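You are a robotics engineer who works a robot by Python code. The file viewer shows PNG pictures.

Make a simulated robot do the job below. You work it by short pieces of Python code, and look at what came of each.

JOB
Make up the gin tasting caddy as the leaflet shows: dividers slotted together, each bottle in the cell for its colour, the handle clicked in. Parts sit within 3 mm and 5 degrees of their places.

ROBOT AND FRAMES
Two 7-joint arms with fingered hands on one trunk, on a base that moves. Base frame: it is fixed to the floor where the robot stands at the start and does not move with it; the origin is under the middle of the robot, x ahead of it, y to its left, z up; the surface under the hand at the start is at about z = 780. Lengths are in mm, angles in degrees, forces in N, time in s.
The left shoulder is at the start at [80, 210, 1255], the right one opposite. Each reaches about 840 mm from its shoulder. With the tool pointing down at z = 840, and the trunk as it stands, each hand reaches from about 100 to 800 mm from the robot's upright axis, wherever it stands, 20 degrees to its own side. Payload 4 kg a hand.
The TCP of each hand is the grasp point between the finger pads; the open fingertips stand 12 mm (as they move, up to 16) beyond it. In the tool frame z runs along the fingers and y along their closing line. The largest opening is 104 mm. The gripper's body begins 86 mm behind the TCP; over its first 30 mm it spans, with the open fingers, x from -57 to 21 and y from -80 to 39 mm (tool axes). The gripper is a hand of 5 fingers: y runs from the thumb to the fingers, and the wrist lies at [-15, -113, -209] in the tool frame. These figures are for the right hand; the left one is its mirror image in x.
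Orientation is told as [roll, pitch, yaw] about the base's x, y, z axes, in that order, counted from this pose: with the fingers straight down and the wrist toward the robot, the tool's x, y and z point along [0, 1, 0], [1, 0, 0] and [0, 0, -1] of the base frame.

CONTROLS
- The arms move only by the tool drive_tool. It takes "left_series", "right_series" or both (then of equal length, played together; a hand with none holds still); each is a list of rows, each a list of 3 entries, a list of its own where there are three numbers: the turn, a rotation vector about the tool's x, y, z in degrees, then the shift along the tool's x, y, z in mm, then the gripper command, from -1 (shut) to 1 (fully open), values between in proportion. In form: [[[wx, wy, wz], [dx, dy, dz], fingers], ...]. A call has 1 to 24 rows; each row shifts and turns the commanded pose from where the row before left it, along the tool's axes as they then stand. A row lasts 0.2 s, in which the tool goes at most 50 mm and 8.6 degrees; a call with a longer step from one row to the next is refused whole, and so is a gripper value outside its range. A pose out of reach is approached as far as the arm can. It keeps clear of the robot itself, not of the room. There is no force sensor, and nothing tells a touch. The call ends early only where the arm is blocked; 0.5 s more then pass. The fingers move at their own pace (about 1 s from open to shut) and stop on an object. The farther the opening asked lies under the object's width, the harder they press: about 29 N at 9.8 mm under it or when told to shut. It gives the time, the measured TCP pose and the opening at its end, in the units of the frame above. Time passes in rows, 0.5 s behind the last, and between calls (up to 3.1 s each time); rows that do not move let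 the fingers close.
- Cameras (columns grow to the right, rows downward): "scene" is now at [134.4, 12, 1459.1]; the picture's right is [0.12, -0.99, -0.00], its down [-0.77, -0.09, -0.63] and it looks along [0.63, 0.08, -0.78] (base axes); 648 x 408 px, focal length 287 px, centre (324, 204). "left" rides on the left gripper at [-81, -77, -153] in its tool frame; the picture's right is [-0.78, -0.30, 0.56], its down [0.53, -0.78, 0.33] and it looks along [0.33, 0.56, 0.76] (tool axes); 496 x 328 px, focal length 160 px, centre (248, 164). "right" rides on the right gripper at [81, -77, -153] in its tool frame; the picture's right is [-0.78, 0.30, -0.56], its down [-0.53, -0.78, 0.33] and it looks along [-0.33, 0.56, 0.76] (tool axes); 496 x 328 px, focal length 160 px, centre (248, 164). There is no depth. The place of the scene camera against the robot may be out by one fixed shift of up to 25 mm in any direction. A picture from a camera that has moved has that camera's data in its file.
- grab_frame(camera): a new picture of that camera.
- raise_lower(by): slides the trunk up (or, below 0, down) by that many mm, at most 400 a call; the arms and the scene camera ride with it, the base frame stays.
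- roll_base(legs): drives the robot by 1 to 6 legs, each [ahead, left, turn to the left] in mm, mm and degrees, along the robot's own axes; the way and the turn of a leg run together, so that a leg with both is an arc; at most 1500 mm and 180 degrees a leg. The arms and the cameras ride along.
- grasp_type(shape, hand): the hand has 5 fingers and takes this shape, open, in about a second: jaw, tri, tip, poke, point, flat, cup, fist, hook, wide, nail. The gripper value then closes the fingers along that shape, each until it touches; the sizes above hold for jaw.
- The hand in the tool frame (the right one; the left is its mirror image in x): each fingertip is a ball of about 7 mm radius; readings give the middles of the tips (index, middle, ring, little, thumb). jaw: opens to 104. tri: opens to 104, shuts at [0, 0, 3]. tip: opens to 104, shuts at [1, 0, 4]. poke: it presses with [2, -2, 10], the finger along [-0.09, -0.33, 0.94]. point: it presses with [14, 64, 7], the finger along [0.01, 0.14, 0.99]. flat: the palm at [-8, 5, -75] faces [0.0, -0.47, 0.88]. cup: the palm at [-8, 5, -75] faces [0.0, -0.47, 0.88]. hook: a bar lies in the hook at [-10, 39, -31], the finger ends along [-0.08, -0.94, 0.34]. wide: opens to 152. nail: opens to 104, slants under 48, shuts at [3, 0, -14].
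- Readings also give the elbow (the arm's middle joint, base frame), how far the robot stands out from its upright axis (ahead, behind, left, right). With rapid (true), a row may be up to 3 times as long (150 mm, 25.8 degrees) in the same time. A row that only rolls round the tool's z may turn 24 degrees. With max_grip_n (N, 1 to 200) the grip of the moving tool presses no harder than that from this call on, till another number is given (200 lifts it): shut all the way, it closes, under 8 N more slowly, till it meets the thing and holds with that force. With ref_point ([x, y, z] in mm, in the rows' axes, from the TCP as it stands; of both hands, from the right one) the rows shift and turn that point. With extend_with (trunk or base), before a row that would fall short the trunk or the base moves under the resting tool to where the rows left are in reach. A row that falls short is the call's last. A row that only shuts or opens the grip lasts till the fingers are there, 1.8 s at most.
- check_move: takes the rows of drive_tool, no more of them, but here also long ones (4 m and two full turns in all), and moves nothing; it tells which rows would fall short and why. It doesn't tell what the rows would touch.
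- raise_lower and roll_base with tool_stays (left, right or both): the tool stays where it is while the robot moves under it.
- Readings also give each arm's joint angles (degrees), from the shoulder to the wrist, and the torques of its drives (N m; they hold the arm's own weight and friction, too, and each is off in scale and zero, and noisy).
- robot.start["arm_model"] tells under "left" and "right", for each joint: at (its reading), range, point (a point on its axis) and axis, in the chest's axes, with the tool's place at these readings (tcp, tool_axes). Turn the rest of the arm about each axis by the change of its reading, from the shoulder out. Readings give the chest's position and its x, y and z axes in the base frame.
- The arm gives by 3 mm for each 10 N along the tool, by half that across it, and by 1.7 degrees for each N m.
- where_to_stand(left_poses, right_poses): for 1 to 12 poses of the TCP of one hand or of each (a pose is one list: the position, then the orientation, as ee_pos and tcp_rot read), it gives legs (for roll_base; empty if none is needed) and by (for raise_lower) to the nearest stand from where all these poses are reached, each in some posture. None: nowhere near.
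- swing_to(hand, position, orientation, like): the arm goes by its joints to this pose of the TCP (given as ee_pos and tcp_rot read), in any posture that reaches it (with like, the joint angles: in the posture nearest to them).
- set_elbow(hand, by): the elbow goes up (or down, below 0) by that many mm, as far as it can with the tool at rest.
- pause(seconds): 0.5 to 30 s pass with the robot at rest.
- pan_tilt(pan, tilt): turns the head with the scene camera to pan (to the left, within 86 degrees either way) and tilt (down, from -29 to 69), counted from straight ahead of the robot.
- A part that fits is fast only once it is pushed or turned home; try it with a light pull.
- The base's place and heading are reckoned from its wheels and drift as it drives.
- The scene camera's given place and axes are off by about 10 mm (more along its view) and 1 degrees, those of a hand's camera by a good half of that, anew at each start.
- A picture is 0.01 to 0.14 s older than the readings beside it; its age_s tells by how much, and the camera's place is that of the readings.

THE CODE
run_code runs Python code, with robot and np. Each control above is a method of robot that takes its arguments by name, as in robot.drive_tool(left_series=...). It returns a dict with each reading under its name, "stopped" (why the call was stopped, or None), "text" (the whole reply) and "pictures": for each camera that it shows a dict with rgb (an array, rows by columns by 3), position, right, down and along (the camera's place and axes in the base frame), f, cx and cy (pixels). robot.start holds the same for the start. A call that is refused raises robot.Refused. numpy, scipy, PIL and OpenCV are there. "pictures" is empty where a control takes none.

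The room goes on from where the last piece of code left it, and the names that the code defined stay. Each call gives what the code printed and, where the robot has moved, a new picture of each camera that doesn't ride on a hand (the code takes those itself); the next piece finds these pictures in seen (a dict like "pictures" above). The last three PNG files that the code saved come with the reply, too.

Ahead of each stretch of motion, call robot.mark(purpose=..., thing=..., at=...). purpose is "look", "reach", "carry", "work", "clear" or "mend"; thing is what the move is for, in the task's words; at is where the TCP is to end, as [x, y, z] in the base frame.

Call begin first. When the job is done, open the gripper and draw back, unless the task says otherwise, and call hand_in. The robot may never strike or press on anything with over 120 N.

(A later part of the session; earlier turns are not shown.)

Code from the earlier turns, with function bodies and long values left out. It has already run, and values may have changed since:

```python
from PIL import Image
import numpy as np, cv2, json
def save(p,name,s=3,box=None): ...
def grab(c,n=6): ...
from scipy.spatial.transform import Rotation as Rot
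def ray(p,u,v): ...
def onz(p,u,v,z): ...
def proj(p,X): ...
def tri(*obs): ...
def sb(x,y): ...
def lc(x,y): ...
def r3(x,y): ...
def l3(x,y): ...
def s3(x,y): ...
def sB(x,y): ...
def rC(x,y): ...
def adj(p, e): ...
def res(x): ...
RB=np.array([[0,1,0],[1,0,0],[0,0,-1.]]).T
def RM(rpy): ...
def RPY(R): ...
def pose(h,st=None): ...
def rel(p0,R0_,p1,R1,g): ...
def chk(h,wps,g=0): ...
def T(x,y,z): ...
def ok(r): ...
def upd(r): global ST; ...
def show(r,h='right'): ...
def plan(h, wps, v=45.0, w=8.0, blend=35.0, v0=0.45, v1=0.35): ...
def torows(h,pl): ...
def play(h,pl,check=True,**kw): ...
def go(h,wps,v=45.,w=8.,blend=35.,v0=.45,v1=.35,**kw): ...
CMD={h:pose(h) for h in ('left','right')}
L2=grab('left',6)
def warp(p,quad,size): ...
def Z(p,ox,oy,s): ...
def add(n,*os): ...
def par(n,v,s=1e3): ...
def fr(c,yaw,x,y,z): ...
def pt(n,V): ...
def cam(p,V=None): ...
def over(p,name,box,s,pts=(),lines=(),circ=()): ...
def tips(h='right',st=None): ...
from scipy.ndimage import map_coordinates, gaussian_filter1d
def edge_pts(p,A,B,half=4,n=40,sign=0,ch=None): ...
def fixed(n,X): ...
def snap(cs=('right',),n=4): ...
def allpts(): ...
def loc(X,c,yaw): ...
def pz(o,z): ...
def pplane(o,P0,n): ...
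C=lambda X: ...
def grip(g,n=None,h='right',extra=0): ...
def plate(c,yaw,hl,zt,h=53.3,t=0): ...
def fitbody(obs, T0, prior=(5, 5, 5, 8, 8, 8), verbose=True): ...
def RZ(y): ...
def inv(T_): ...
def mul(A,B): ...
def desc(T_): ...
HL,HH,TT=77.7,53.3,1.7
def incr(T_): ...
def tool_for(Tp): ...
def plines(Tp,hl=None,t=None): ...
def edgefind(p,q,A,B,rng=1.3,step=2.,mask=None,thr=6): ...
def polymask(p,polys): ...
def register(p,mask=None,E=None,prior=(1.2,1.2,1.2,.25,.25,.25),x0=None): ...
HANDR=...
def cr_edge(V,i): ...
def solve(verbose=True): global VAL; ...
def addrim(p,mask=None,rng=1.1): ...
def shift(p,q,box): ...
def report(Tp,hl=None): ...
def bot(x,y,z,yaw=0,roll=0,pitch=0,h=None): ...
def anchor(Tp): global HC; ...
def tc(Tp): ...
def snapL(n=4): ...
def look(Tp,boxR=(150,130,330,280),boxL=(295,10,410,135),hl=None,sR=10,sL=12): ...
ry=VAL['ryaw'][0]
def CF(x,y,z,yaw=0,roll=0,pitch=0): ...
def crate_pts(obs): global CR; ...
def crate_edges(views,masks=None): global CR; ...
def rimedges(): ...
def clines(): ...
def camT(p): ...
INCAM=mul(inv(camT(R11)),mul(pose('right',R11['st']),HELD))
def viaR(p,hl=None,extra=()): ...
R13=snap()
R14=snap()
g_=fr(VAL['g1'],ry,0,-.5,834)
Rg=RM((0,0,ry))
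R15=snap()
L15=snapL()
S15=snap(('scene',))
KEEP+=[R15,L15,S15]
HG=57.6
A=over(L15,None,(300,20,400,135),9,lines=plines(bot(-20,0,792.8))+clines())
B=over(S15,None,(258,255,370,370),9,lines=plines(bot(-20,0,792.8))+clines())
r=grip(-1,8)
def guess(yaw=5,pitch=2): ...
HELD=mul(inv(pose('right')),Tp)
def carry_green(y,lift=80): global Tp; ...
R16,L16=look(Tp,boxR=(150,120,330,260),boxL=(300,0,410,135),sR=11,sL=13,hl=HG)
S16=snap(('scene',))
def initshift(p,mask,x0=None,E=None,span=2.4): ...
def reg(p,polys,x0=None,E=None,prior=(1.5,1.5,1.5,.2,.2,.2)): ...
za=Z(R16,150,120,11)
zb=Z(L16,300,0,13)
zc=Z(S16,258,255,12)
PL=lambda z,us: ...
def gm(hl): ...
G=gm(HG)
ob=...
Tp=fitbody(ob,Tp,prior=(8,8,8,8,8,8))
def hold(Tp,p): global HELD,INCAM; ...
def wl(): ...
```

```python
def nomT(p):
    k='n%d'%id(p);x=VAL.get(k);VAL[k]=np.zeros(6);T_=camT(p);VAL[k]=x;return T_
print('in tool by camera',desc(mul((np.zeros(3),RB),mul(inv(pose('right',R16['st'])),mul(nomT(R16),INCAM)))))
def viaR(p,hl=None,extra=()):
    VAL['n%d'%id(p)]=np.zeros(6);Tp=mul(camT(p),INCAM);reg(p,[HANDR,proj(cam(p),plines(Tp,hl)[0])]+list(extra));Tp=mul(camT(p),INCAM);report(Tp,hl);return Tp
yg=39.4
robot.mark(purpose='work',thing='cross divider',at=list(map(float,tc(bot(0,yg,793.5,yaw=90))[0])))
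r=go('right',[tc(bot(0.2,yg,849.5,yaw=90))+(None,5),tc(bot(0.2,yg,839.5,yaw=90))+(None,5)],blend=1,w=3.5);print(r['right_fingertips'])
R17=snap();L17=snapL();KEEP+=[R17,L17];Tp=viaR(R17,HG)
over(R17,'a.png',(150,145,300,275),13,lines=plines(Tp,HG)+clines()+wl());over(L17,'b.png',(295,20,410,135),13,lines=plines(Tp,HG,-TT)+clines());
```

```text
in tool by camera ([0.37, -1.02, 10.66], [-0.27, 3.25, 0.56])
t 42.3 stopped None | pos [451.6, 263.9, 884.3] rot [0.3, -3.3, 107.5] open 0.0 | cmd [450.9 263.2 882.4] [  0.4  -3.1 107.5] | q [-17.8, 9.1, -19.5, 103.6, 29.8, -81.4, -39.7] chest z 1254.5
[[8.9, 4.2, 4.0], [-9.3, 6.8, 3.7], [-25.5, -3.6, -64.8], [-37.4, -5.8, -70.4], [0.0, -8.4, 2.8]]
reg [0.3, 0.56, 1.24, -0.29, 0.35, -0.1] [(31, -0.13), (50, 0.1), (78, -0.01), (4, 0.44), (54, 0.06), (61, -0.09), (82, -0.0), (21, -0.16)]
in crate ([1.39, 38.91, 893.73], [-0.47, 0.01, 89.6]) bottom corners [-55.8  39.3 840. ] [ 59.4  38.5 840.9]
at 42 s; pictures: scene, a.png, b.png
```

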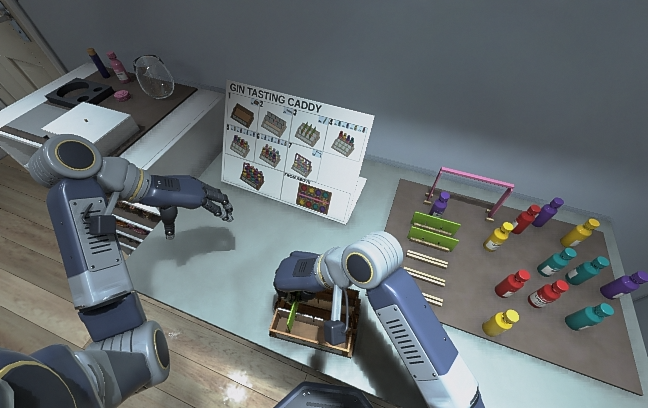

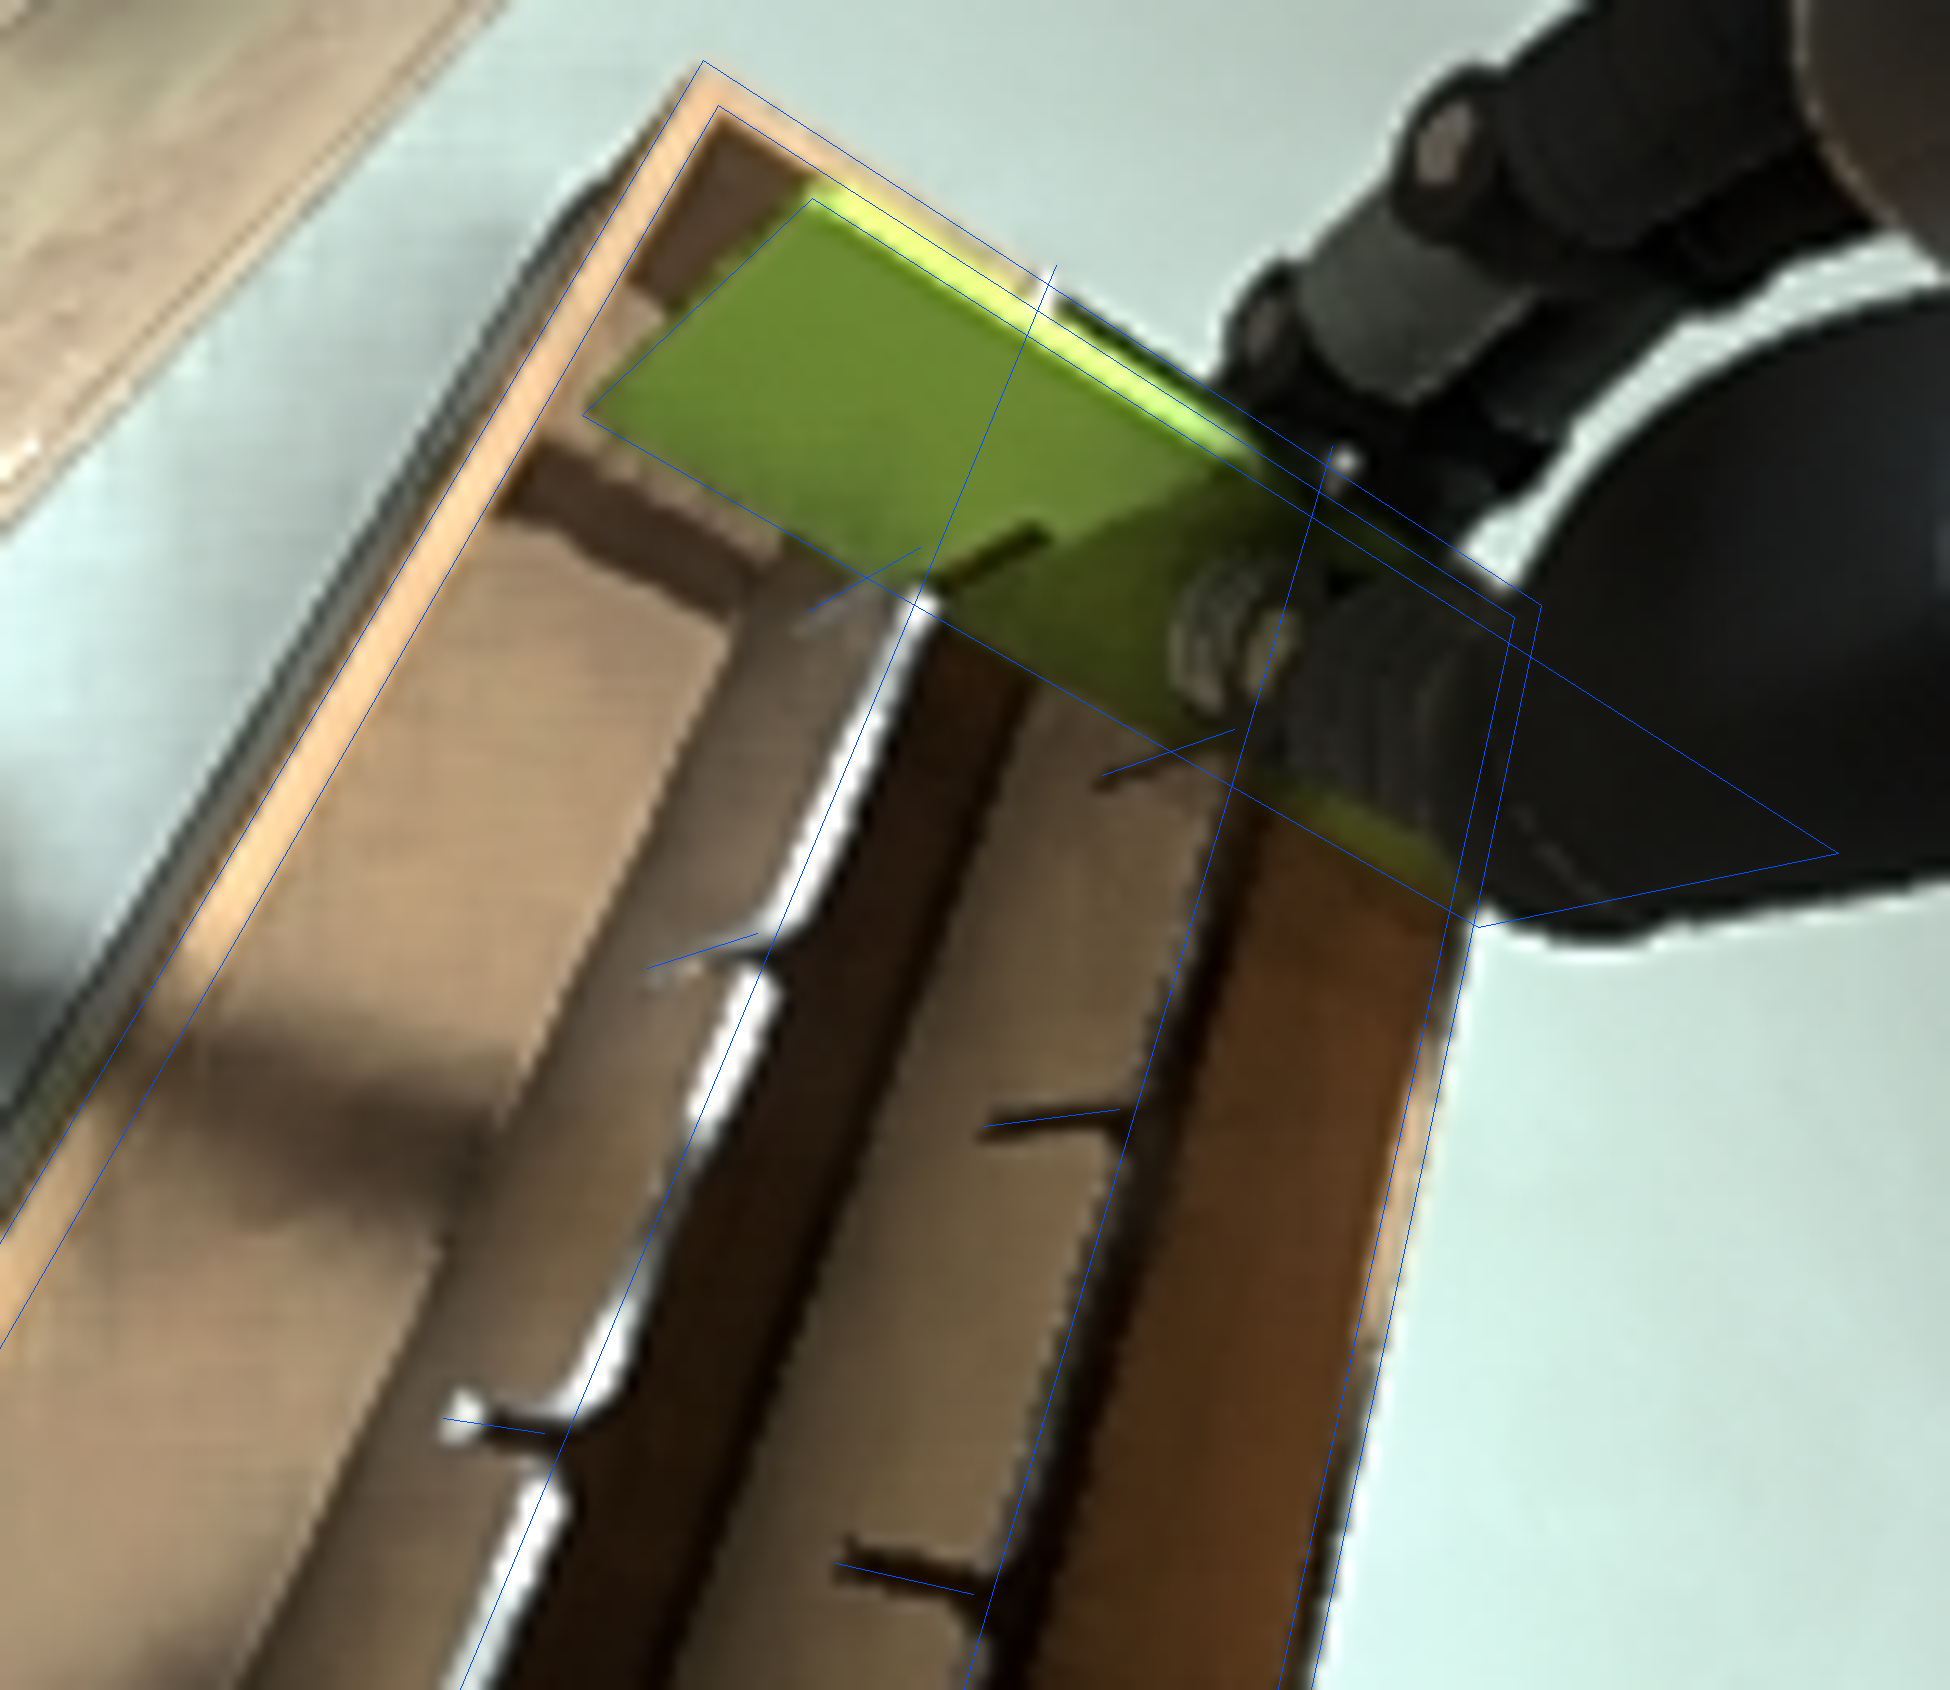

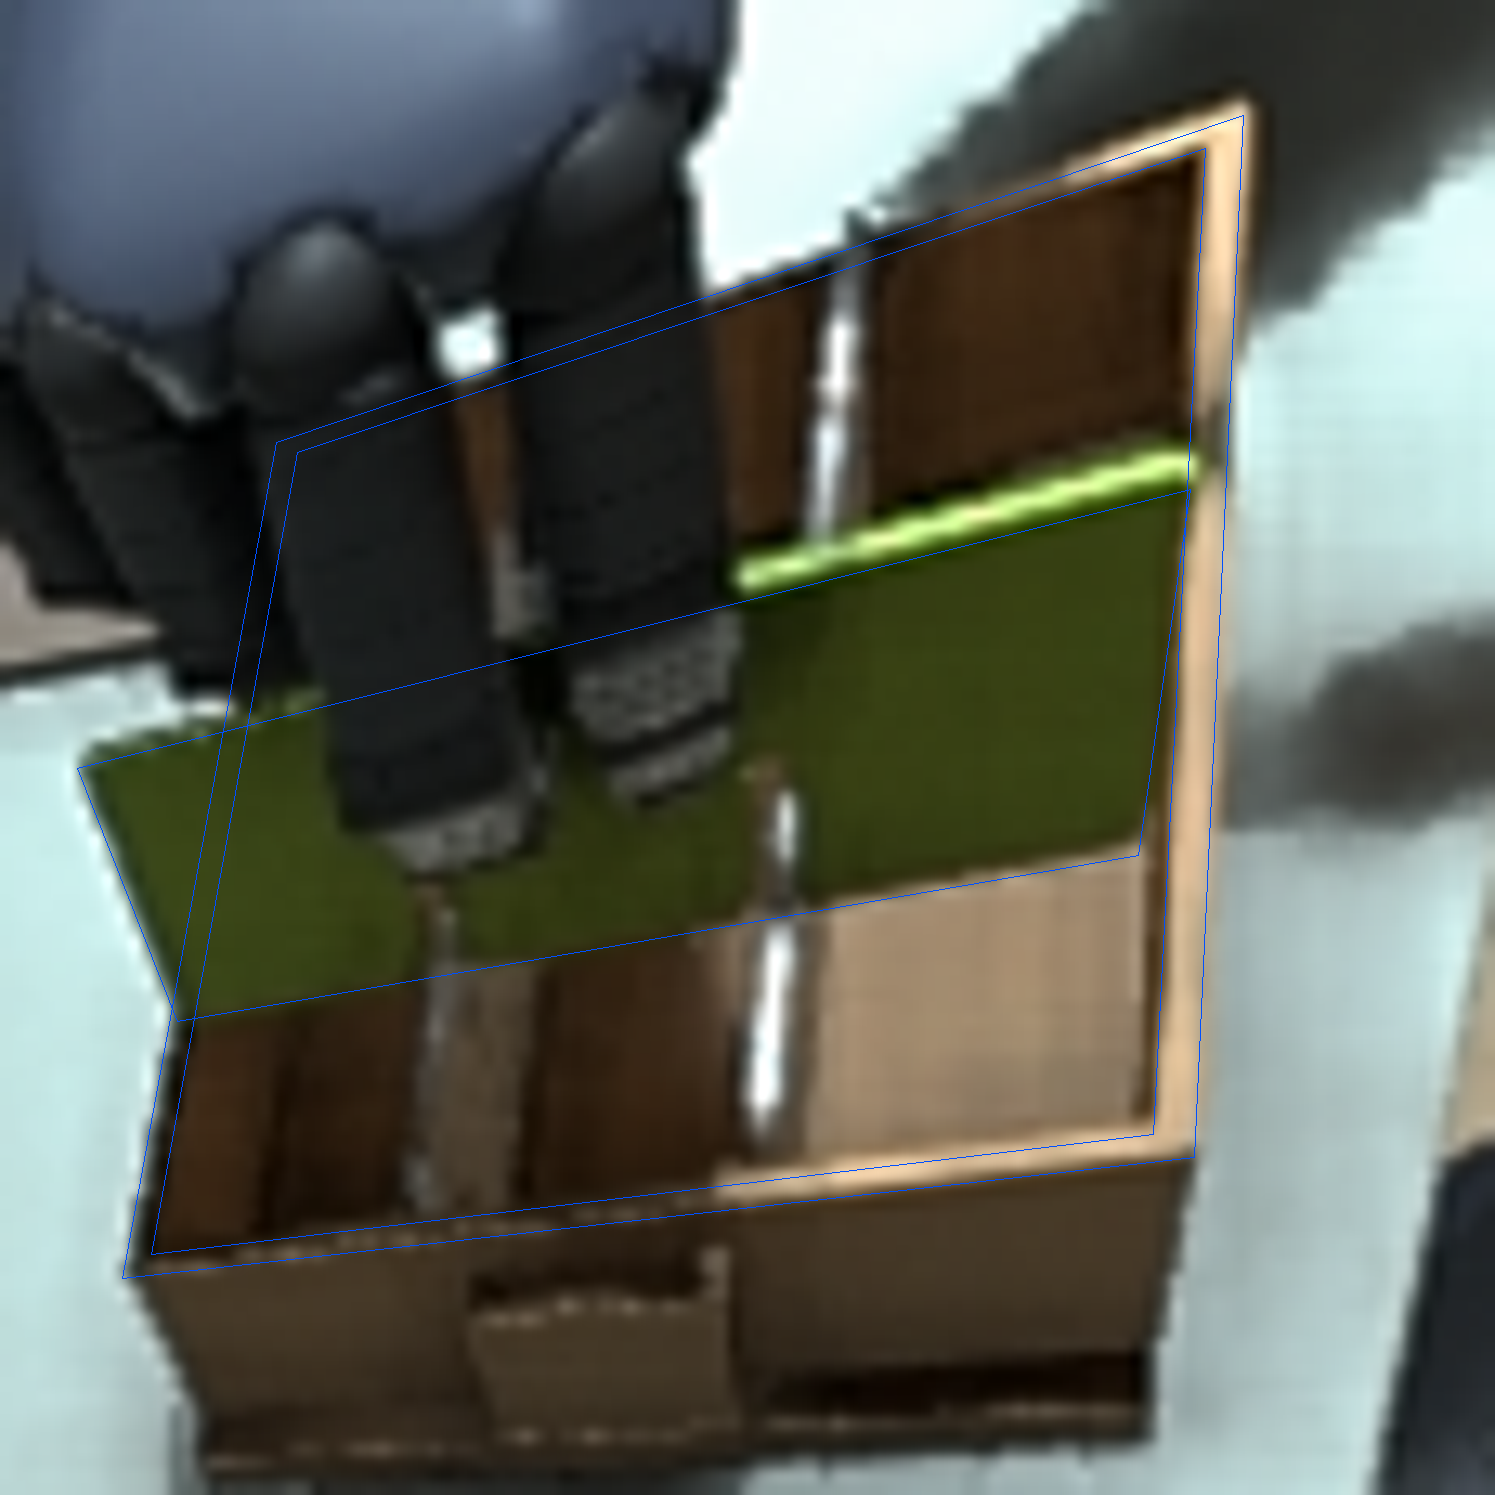

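```python
zb=Z(L17,295,20,13)
reg(L17,[PL(zb,[(0,0),(730,0),(740,570),(1200,455),(1143,828),(175,1015),(0,700)])],x0=VAL['n%d'%id(L2)])
def camobs(p,Tp,hl,sg=.45):
    return [((p,)+tuple(proj(cam(p),Tp[0]+Tp[1]@np.array(m))[0]),m,sg) for m in[(0,hl,0),(-TT,hl,-HH),(-TT,-hl,-HH),(0,0,0)]]
ob=camobs(R17,Tp,HG)+[(zb(1200,462),(0,HG,0)),(zb(750,577),G['TOP']),(zb(1143,828),(TT,HG,-HH)),(zb(900,880),G['BF']),(zb(480,963),G['BF']),(zb(175,1015),(TT,-HG,-HH),.6),(zb(80,755),(0,-HG,0)),(zb(770,800),G['SN']),(zb(432,910),G['SF'])]
Tp=fitbody(ob,Tp);report(Tp,HG);hold(Tp,R17)
r=go('right',[tc(bot(0.1,yg,837.5,yaw=90))+(None,2.5),tc(bot(0.1,yg,827,yaw=90))+(None,4)],blend=.5);print(r['right_fingertips'])
R18=snap();L18=snapL();KEEP+=[R18,L18];Tp=viaR(R18,HG);VAL['n%d'%id(L18)]=VAL['n%d'%id(L17)]
over(R18,'a.png',(160,140,310,250),12,lines=plines(Tp,HG)+clines());over(L18,'b.png',(295,20,410,135),11,lines=plines(Tp,HG,-TT)+clines());
```

```text
reg [-0.46, 0.8, -0.41, -0.14, 0.01, -0.04] [(10, 0.26), (21, -0.0), (23, -0.01), (8, 0.09), (17, -0.24), (36, -0.01), (37, -0.01)]
res [ 0.3  0.1 -0.7  0.8 -0.1 -0.4  0.5 -0.5 -0.9 -0.6 -0.1  0.3  1.6  0.3 -0.8  0.7 -0.1  0.2 -0.3  0.3  0.2] 
sd [0.32, 0.22, 0.29, 0.27, 0.48, 0.29]
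in crate ([1.42, 39.13, 894.06], [-0.19, 0.63, 90.15]) bottom corners [-56.   38.4 840.6] [ 59.2  38.7 840.9]
in tool ([0.27, -1.9, 9.77], [-0.44, 3.94, 0.83])
t 44.0 stopped None | pos [448.7, 262.7, 871.2] rot [0.3, -3.8, 107.4] open 0.0 | cmd [449.5 263.2 868.7] [  0.6  -3.7 107.4] | q [-17.7, 7.6, -19.4, 102.2, 30.1, -78.8, -41.4] chest z 1254.9
[[7.5, 4.9, 3.9], [-8.6, 4.4, 4.0], [-25.5, -3.6, -64.8], [-37.4, -5.8, -70.4], [0.0, -8.4, 2.8]]
reg [-0.35, 2.72, -1.44, 0.25, -0.17, -0.68] [(53, 0.11), (44, 0.22), (73, -0.03), (14, 0.3), (53, -0.06), (50, -0.15), (77, 0.07), (19, -0.3)]
in crate ([-2.95, 39.27, 881.08], [0.14, 0.17, 90.96]) bottom corners [-60.7  38.1 827.9] [ 54.5  40.1 827.6]
at 44 s; pictures: scene, a.png, b.png
```

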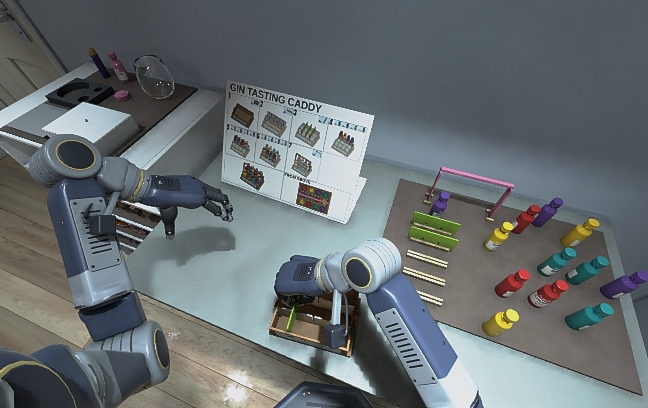

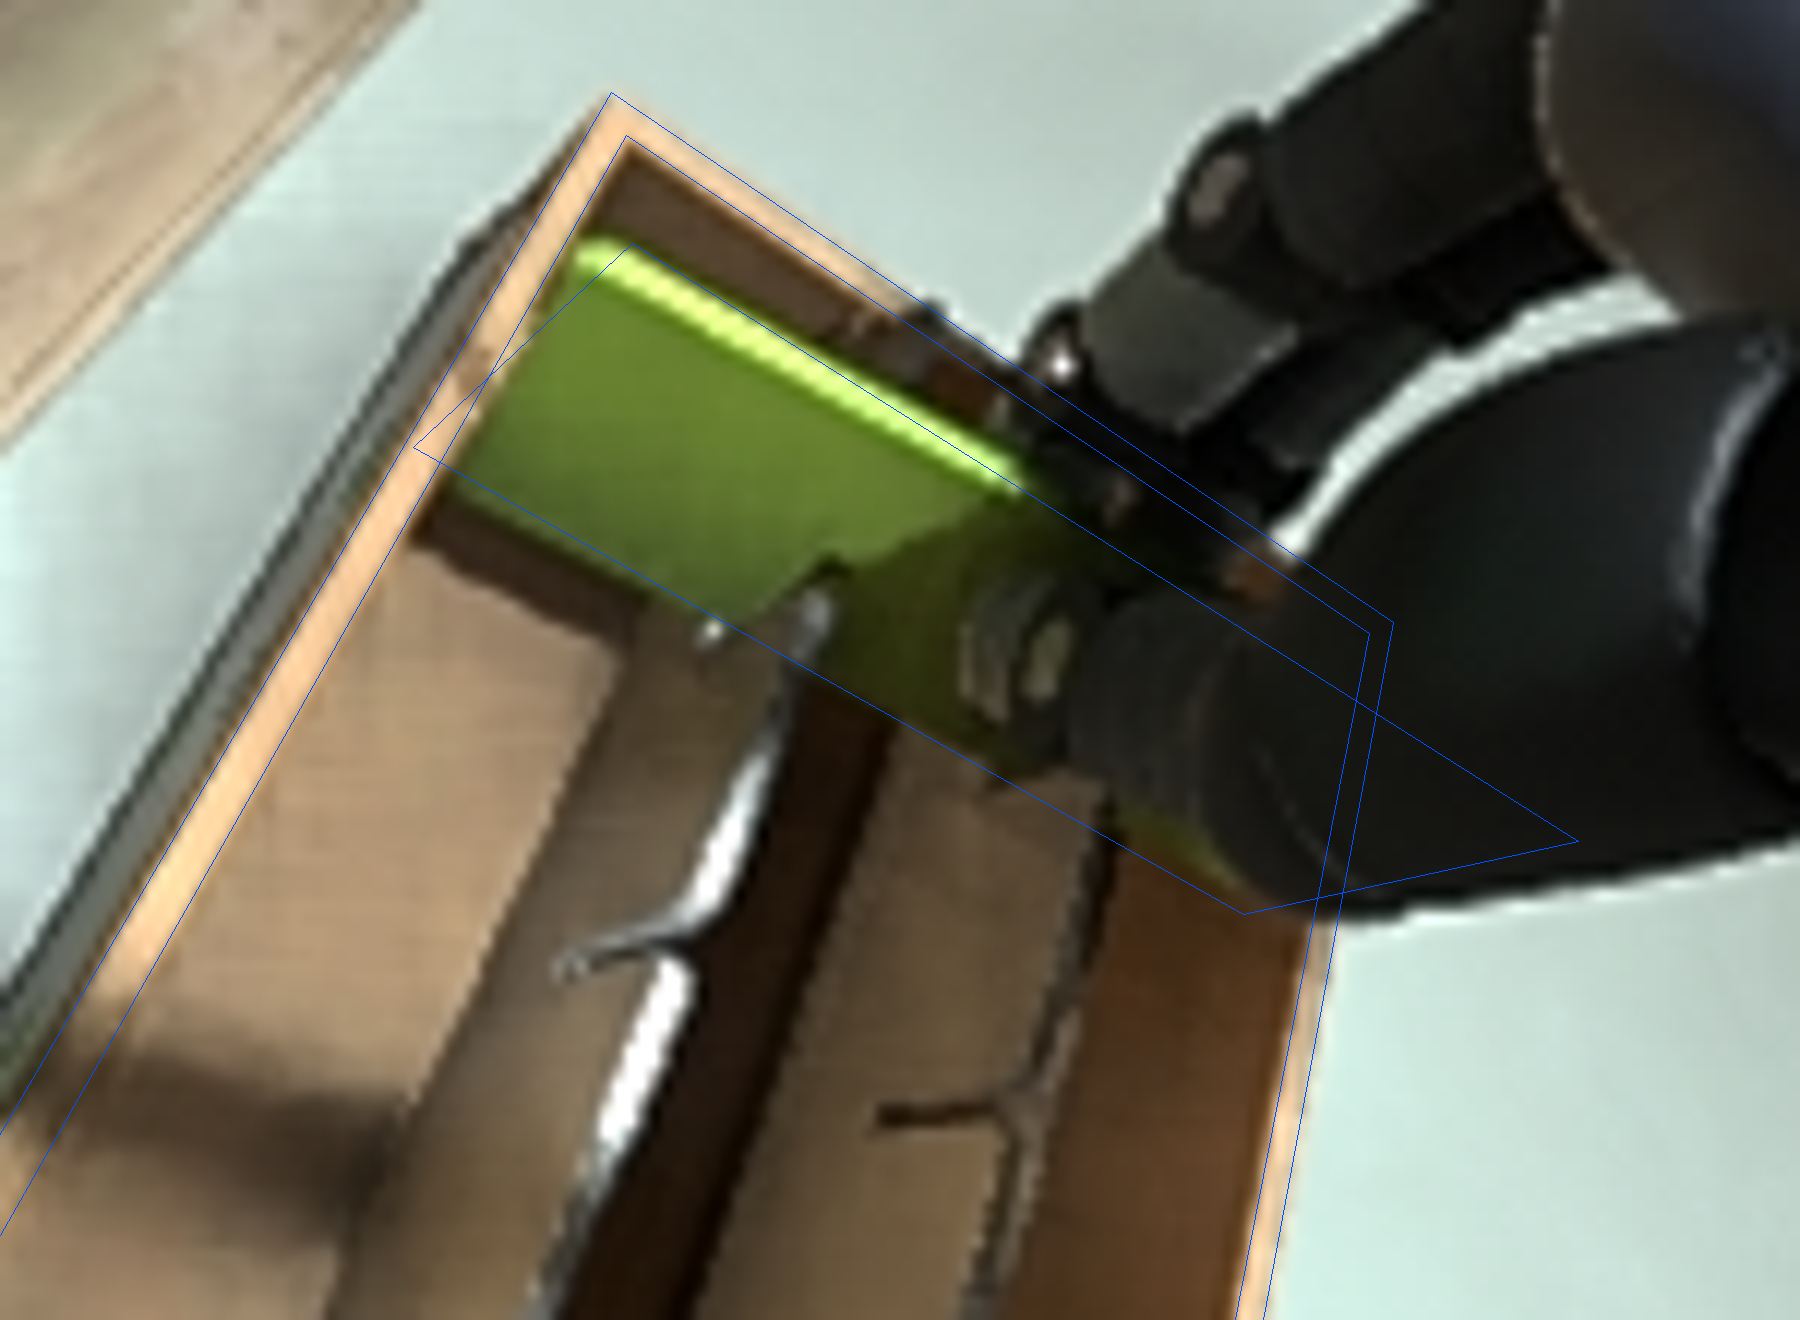

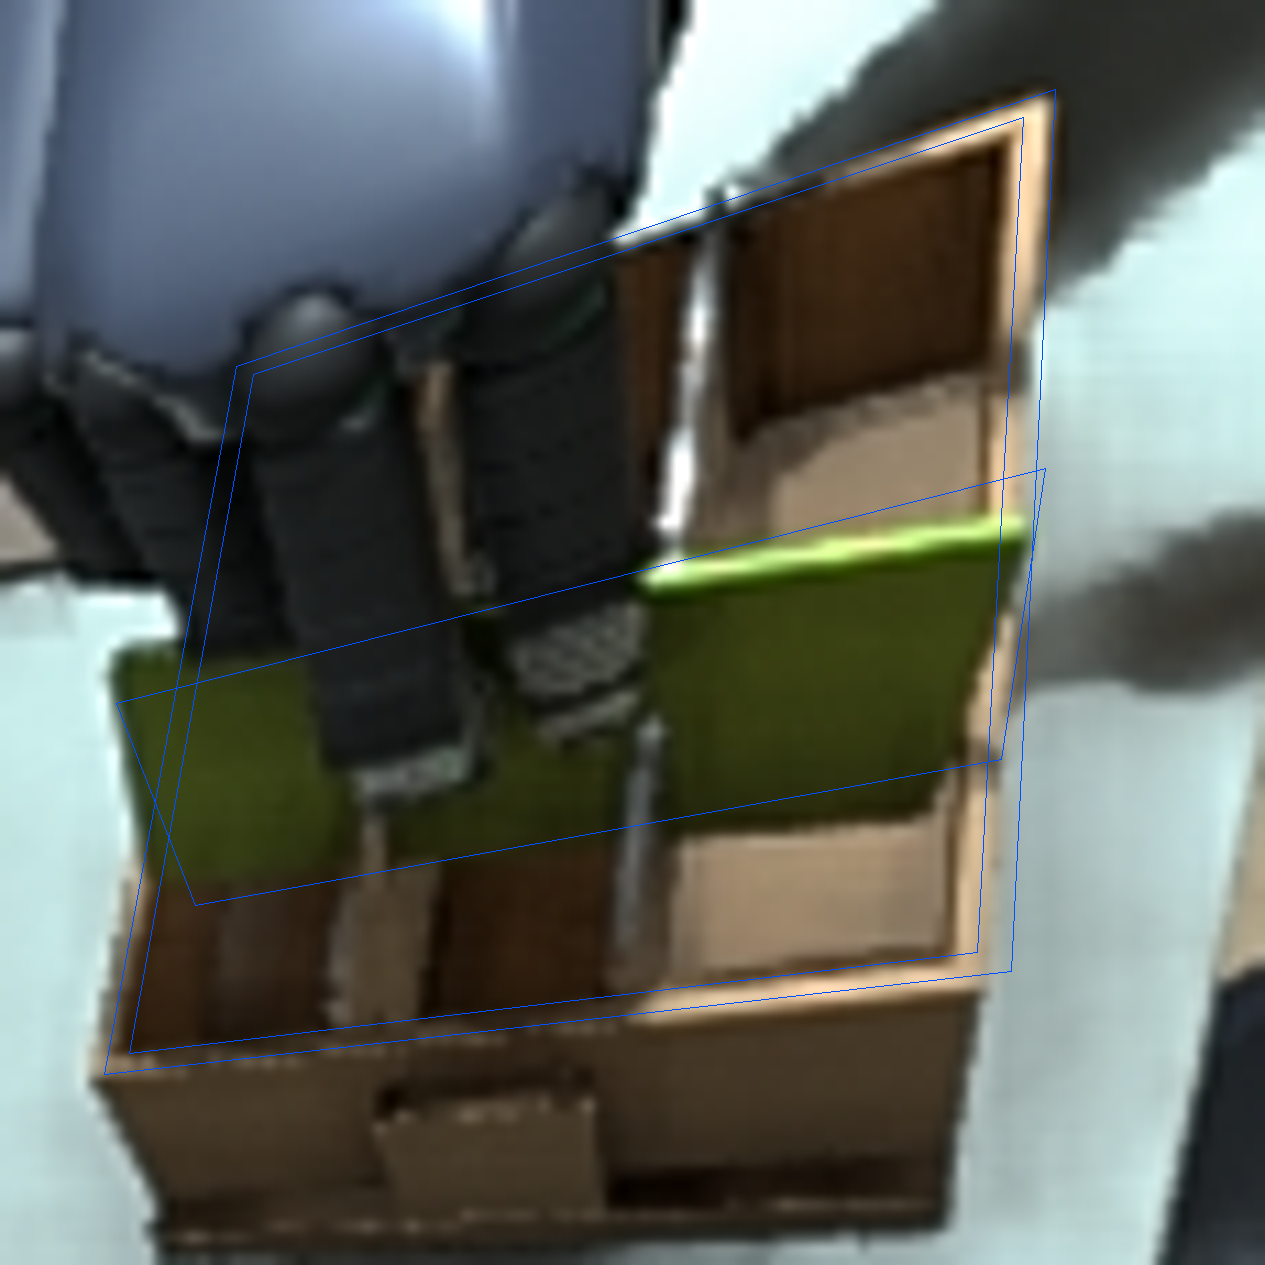

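```python
zb=Z(L18,295,20,11);za=Z(R18,160,140,12)
S18=snap(('scene',));KEEP.append(S18);VAL['n%d'%id(S18)]=VAL['n%d'%id(S16)]
crate_pts([('NR',zb(1030,118)),('NL',zb(965,975)),('FL',zb(108,1065))])
mL=polymask(L18,[PL(zb,[(0,0),(650,0),(650,570),(1030,515),(935,812),(150,880),(0,600)])])
mS=polymask(S18,[[(270,255),(370,255),(370,290),(318,292),(295,305),(274,295)],[(329,285),(345,290),(349,348),(323,348)]])
crate_edges([L18,S18],[mL,mS])
reg(R18,[HANDR,PL(za,[(585,240),(445,497),(1240,900),(1570,800)])])
ob=[(za(585,248),(0,HG,0)),(za(445,497),(-TT,HG,-HH),.6),(za(835,565),(-TT,20,-27),.9),(za(1000,468),G['TOP']),(za(630,590),G['BN']),(za(900,725),G['BN']),(za(1200,870),G['BN']),
(zb(1022,520),(0,HG,0)),(zb(660,578),G['TOP']),(zb(935,812),(TT,HG,-HH),.6),(zb(700,833),G['BF']),(zb(420,865),G['BF']),(zb(200,882),G['BF']),(zb(112,658),(0,-HG,0)),(zb(140,850),G['EF'])]
Tp=fitbody(ob,Tp,prior=(8,8,8,10,10,10));report(Tp,HG);hold(Tp,R18)
over(L18,'b.png',(295,20,410,135),13,lines=plines(Tp,HG,-TT)+clines());over(S18,'c.png',(258,265,370,370),12,lines=plines(Tp,HG)+clines());
```

```text
crate [465.95, 228.13, 17.57] res [ 0.1 -0.3  0.2 -0.  -0.6  0.2]
crate [465.78, 228.1, 17.53] n 253 med px 0.2
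reg [1.07, 1.99, 0.02, -0.07, 0.09, -0.19] [(52, 0.12), (44, 0.22), (68, -0.07), (14, 0.29), (53, -0.07), (49, -0.1), (83, 0.08), (19, -0.41)]
res [ 0.9  0.6 -1.  -0.5  0.5  0.2 -0.8  0.3  0.6 -0.   1.9  0.4  0.  -0.8  0.3  0.3 -1.2 -0.6 -1.2  0.9  0.2] 
sd [0.33, 0.26, 0.3, 0.35, 0.46, 0.31]
in crate ([-4.94, 39.28, 880.88], [-7.44, 0.35, 90.5]) bottom corners [-55.1  38.5 820.6] [ 59.1  39.6 835.5]
in tool ([1.78, -0.88, 9.59], [-7.7, 4.15, 0.61])
at 44 s; pictures: b.png, c.png
```

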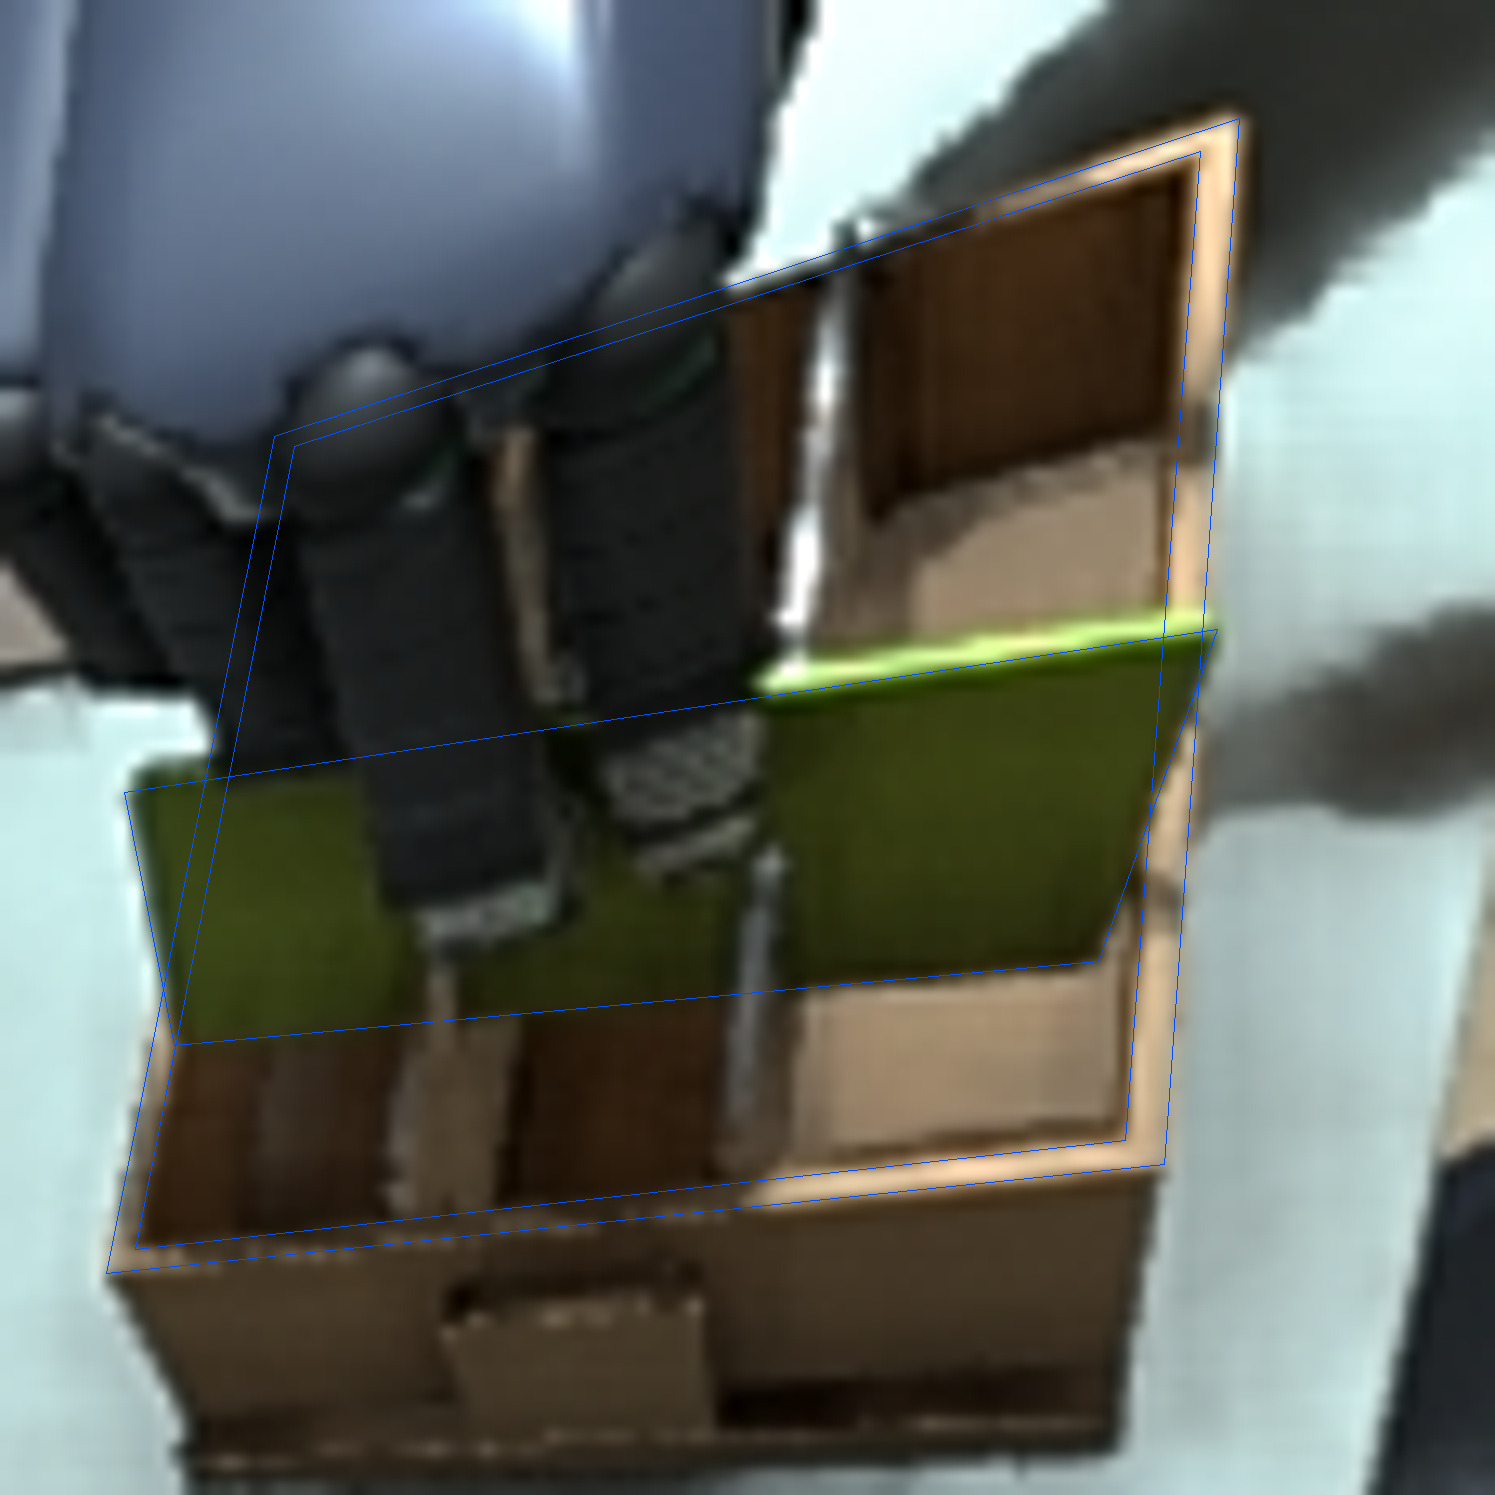

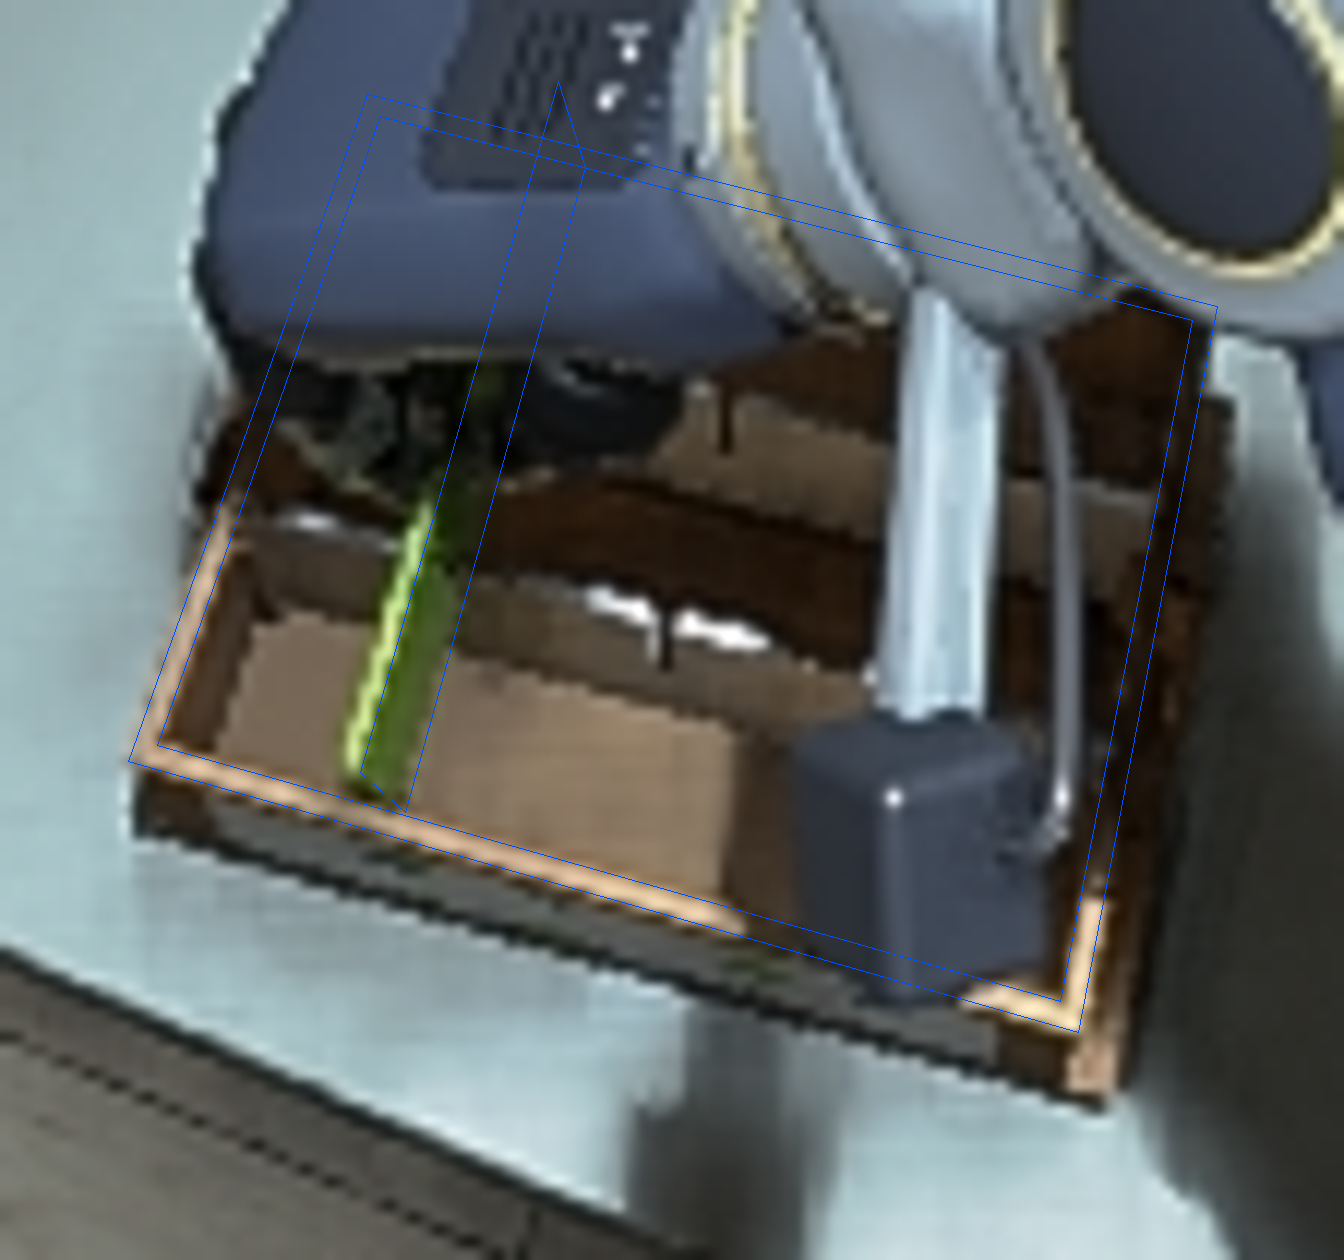

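```python
robot.mark(purpose='mend',thing='cross divider',at=list(map(float,tc(bot(0,yg,826,yaw=90))[0])))
r=go('right',[tc(bot(1.4,yg,831.5,yaw=90,roll=-7))+(None,2.5),tc(bot(-.5,yg,836.5,yaw=90,roll=-2.5))+(None,3)],blend=.5,w=2.5);print(r['right_fingertips'])
R19=snap();L19=snapL();KEEP+=[R19,L19];Tp=viaR(R19,HG);VAL['n%d'%id(L19)]=VAL['n%d'%id(L17)]
over(R19,'a.png',(160,140,310,250),12,lines=plines(Tp,HG)+clines());over(L19,'b.png',(295,20,410,135),13,lines=plines(Tp,HG,-TT)+clines());
```

```text
t 45.3 stopped None | pos [450.2, 264.4, 879.3] rot [5.6, -4.4, 106.6] open 0.0 | cmd [450.4 263.7 877.6] [  5.5  -4.  106.5] | q [-16.7, 10.0, -18.0, 100.5, 35.0, -82.3, -39.6] chest z 1255.0
[[7.5, 4.9, 3.9], [-9.2, 5.6, 4.0], [-25.5, -3.6, -64.8], [-37.4, -5.8, -70.4], [0.0, -8.4, 2.8]]
reg [4.96, 3.8, -0.61, 0.94, -0.47, 0.85] [(50, -0.19), (48, 0.17), (62, -0.01), (14, 0.03), (52, 0.11), (43, -0.14), (79, -0.01), (15, 0.42)]
in crate ([-1.18, 38.09, 891.74], [-0.96, -1.19, 89.99]) bottom corners [-57.9  39.2 837.5] [ 57.3  39.2 839.4]
at 45 s; pictures: scene, a.png, b.png
```

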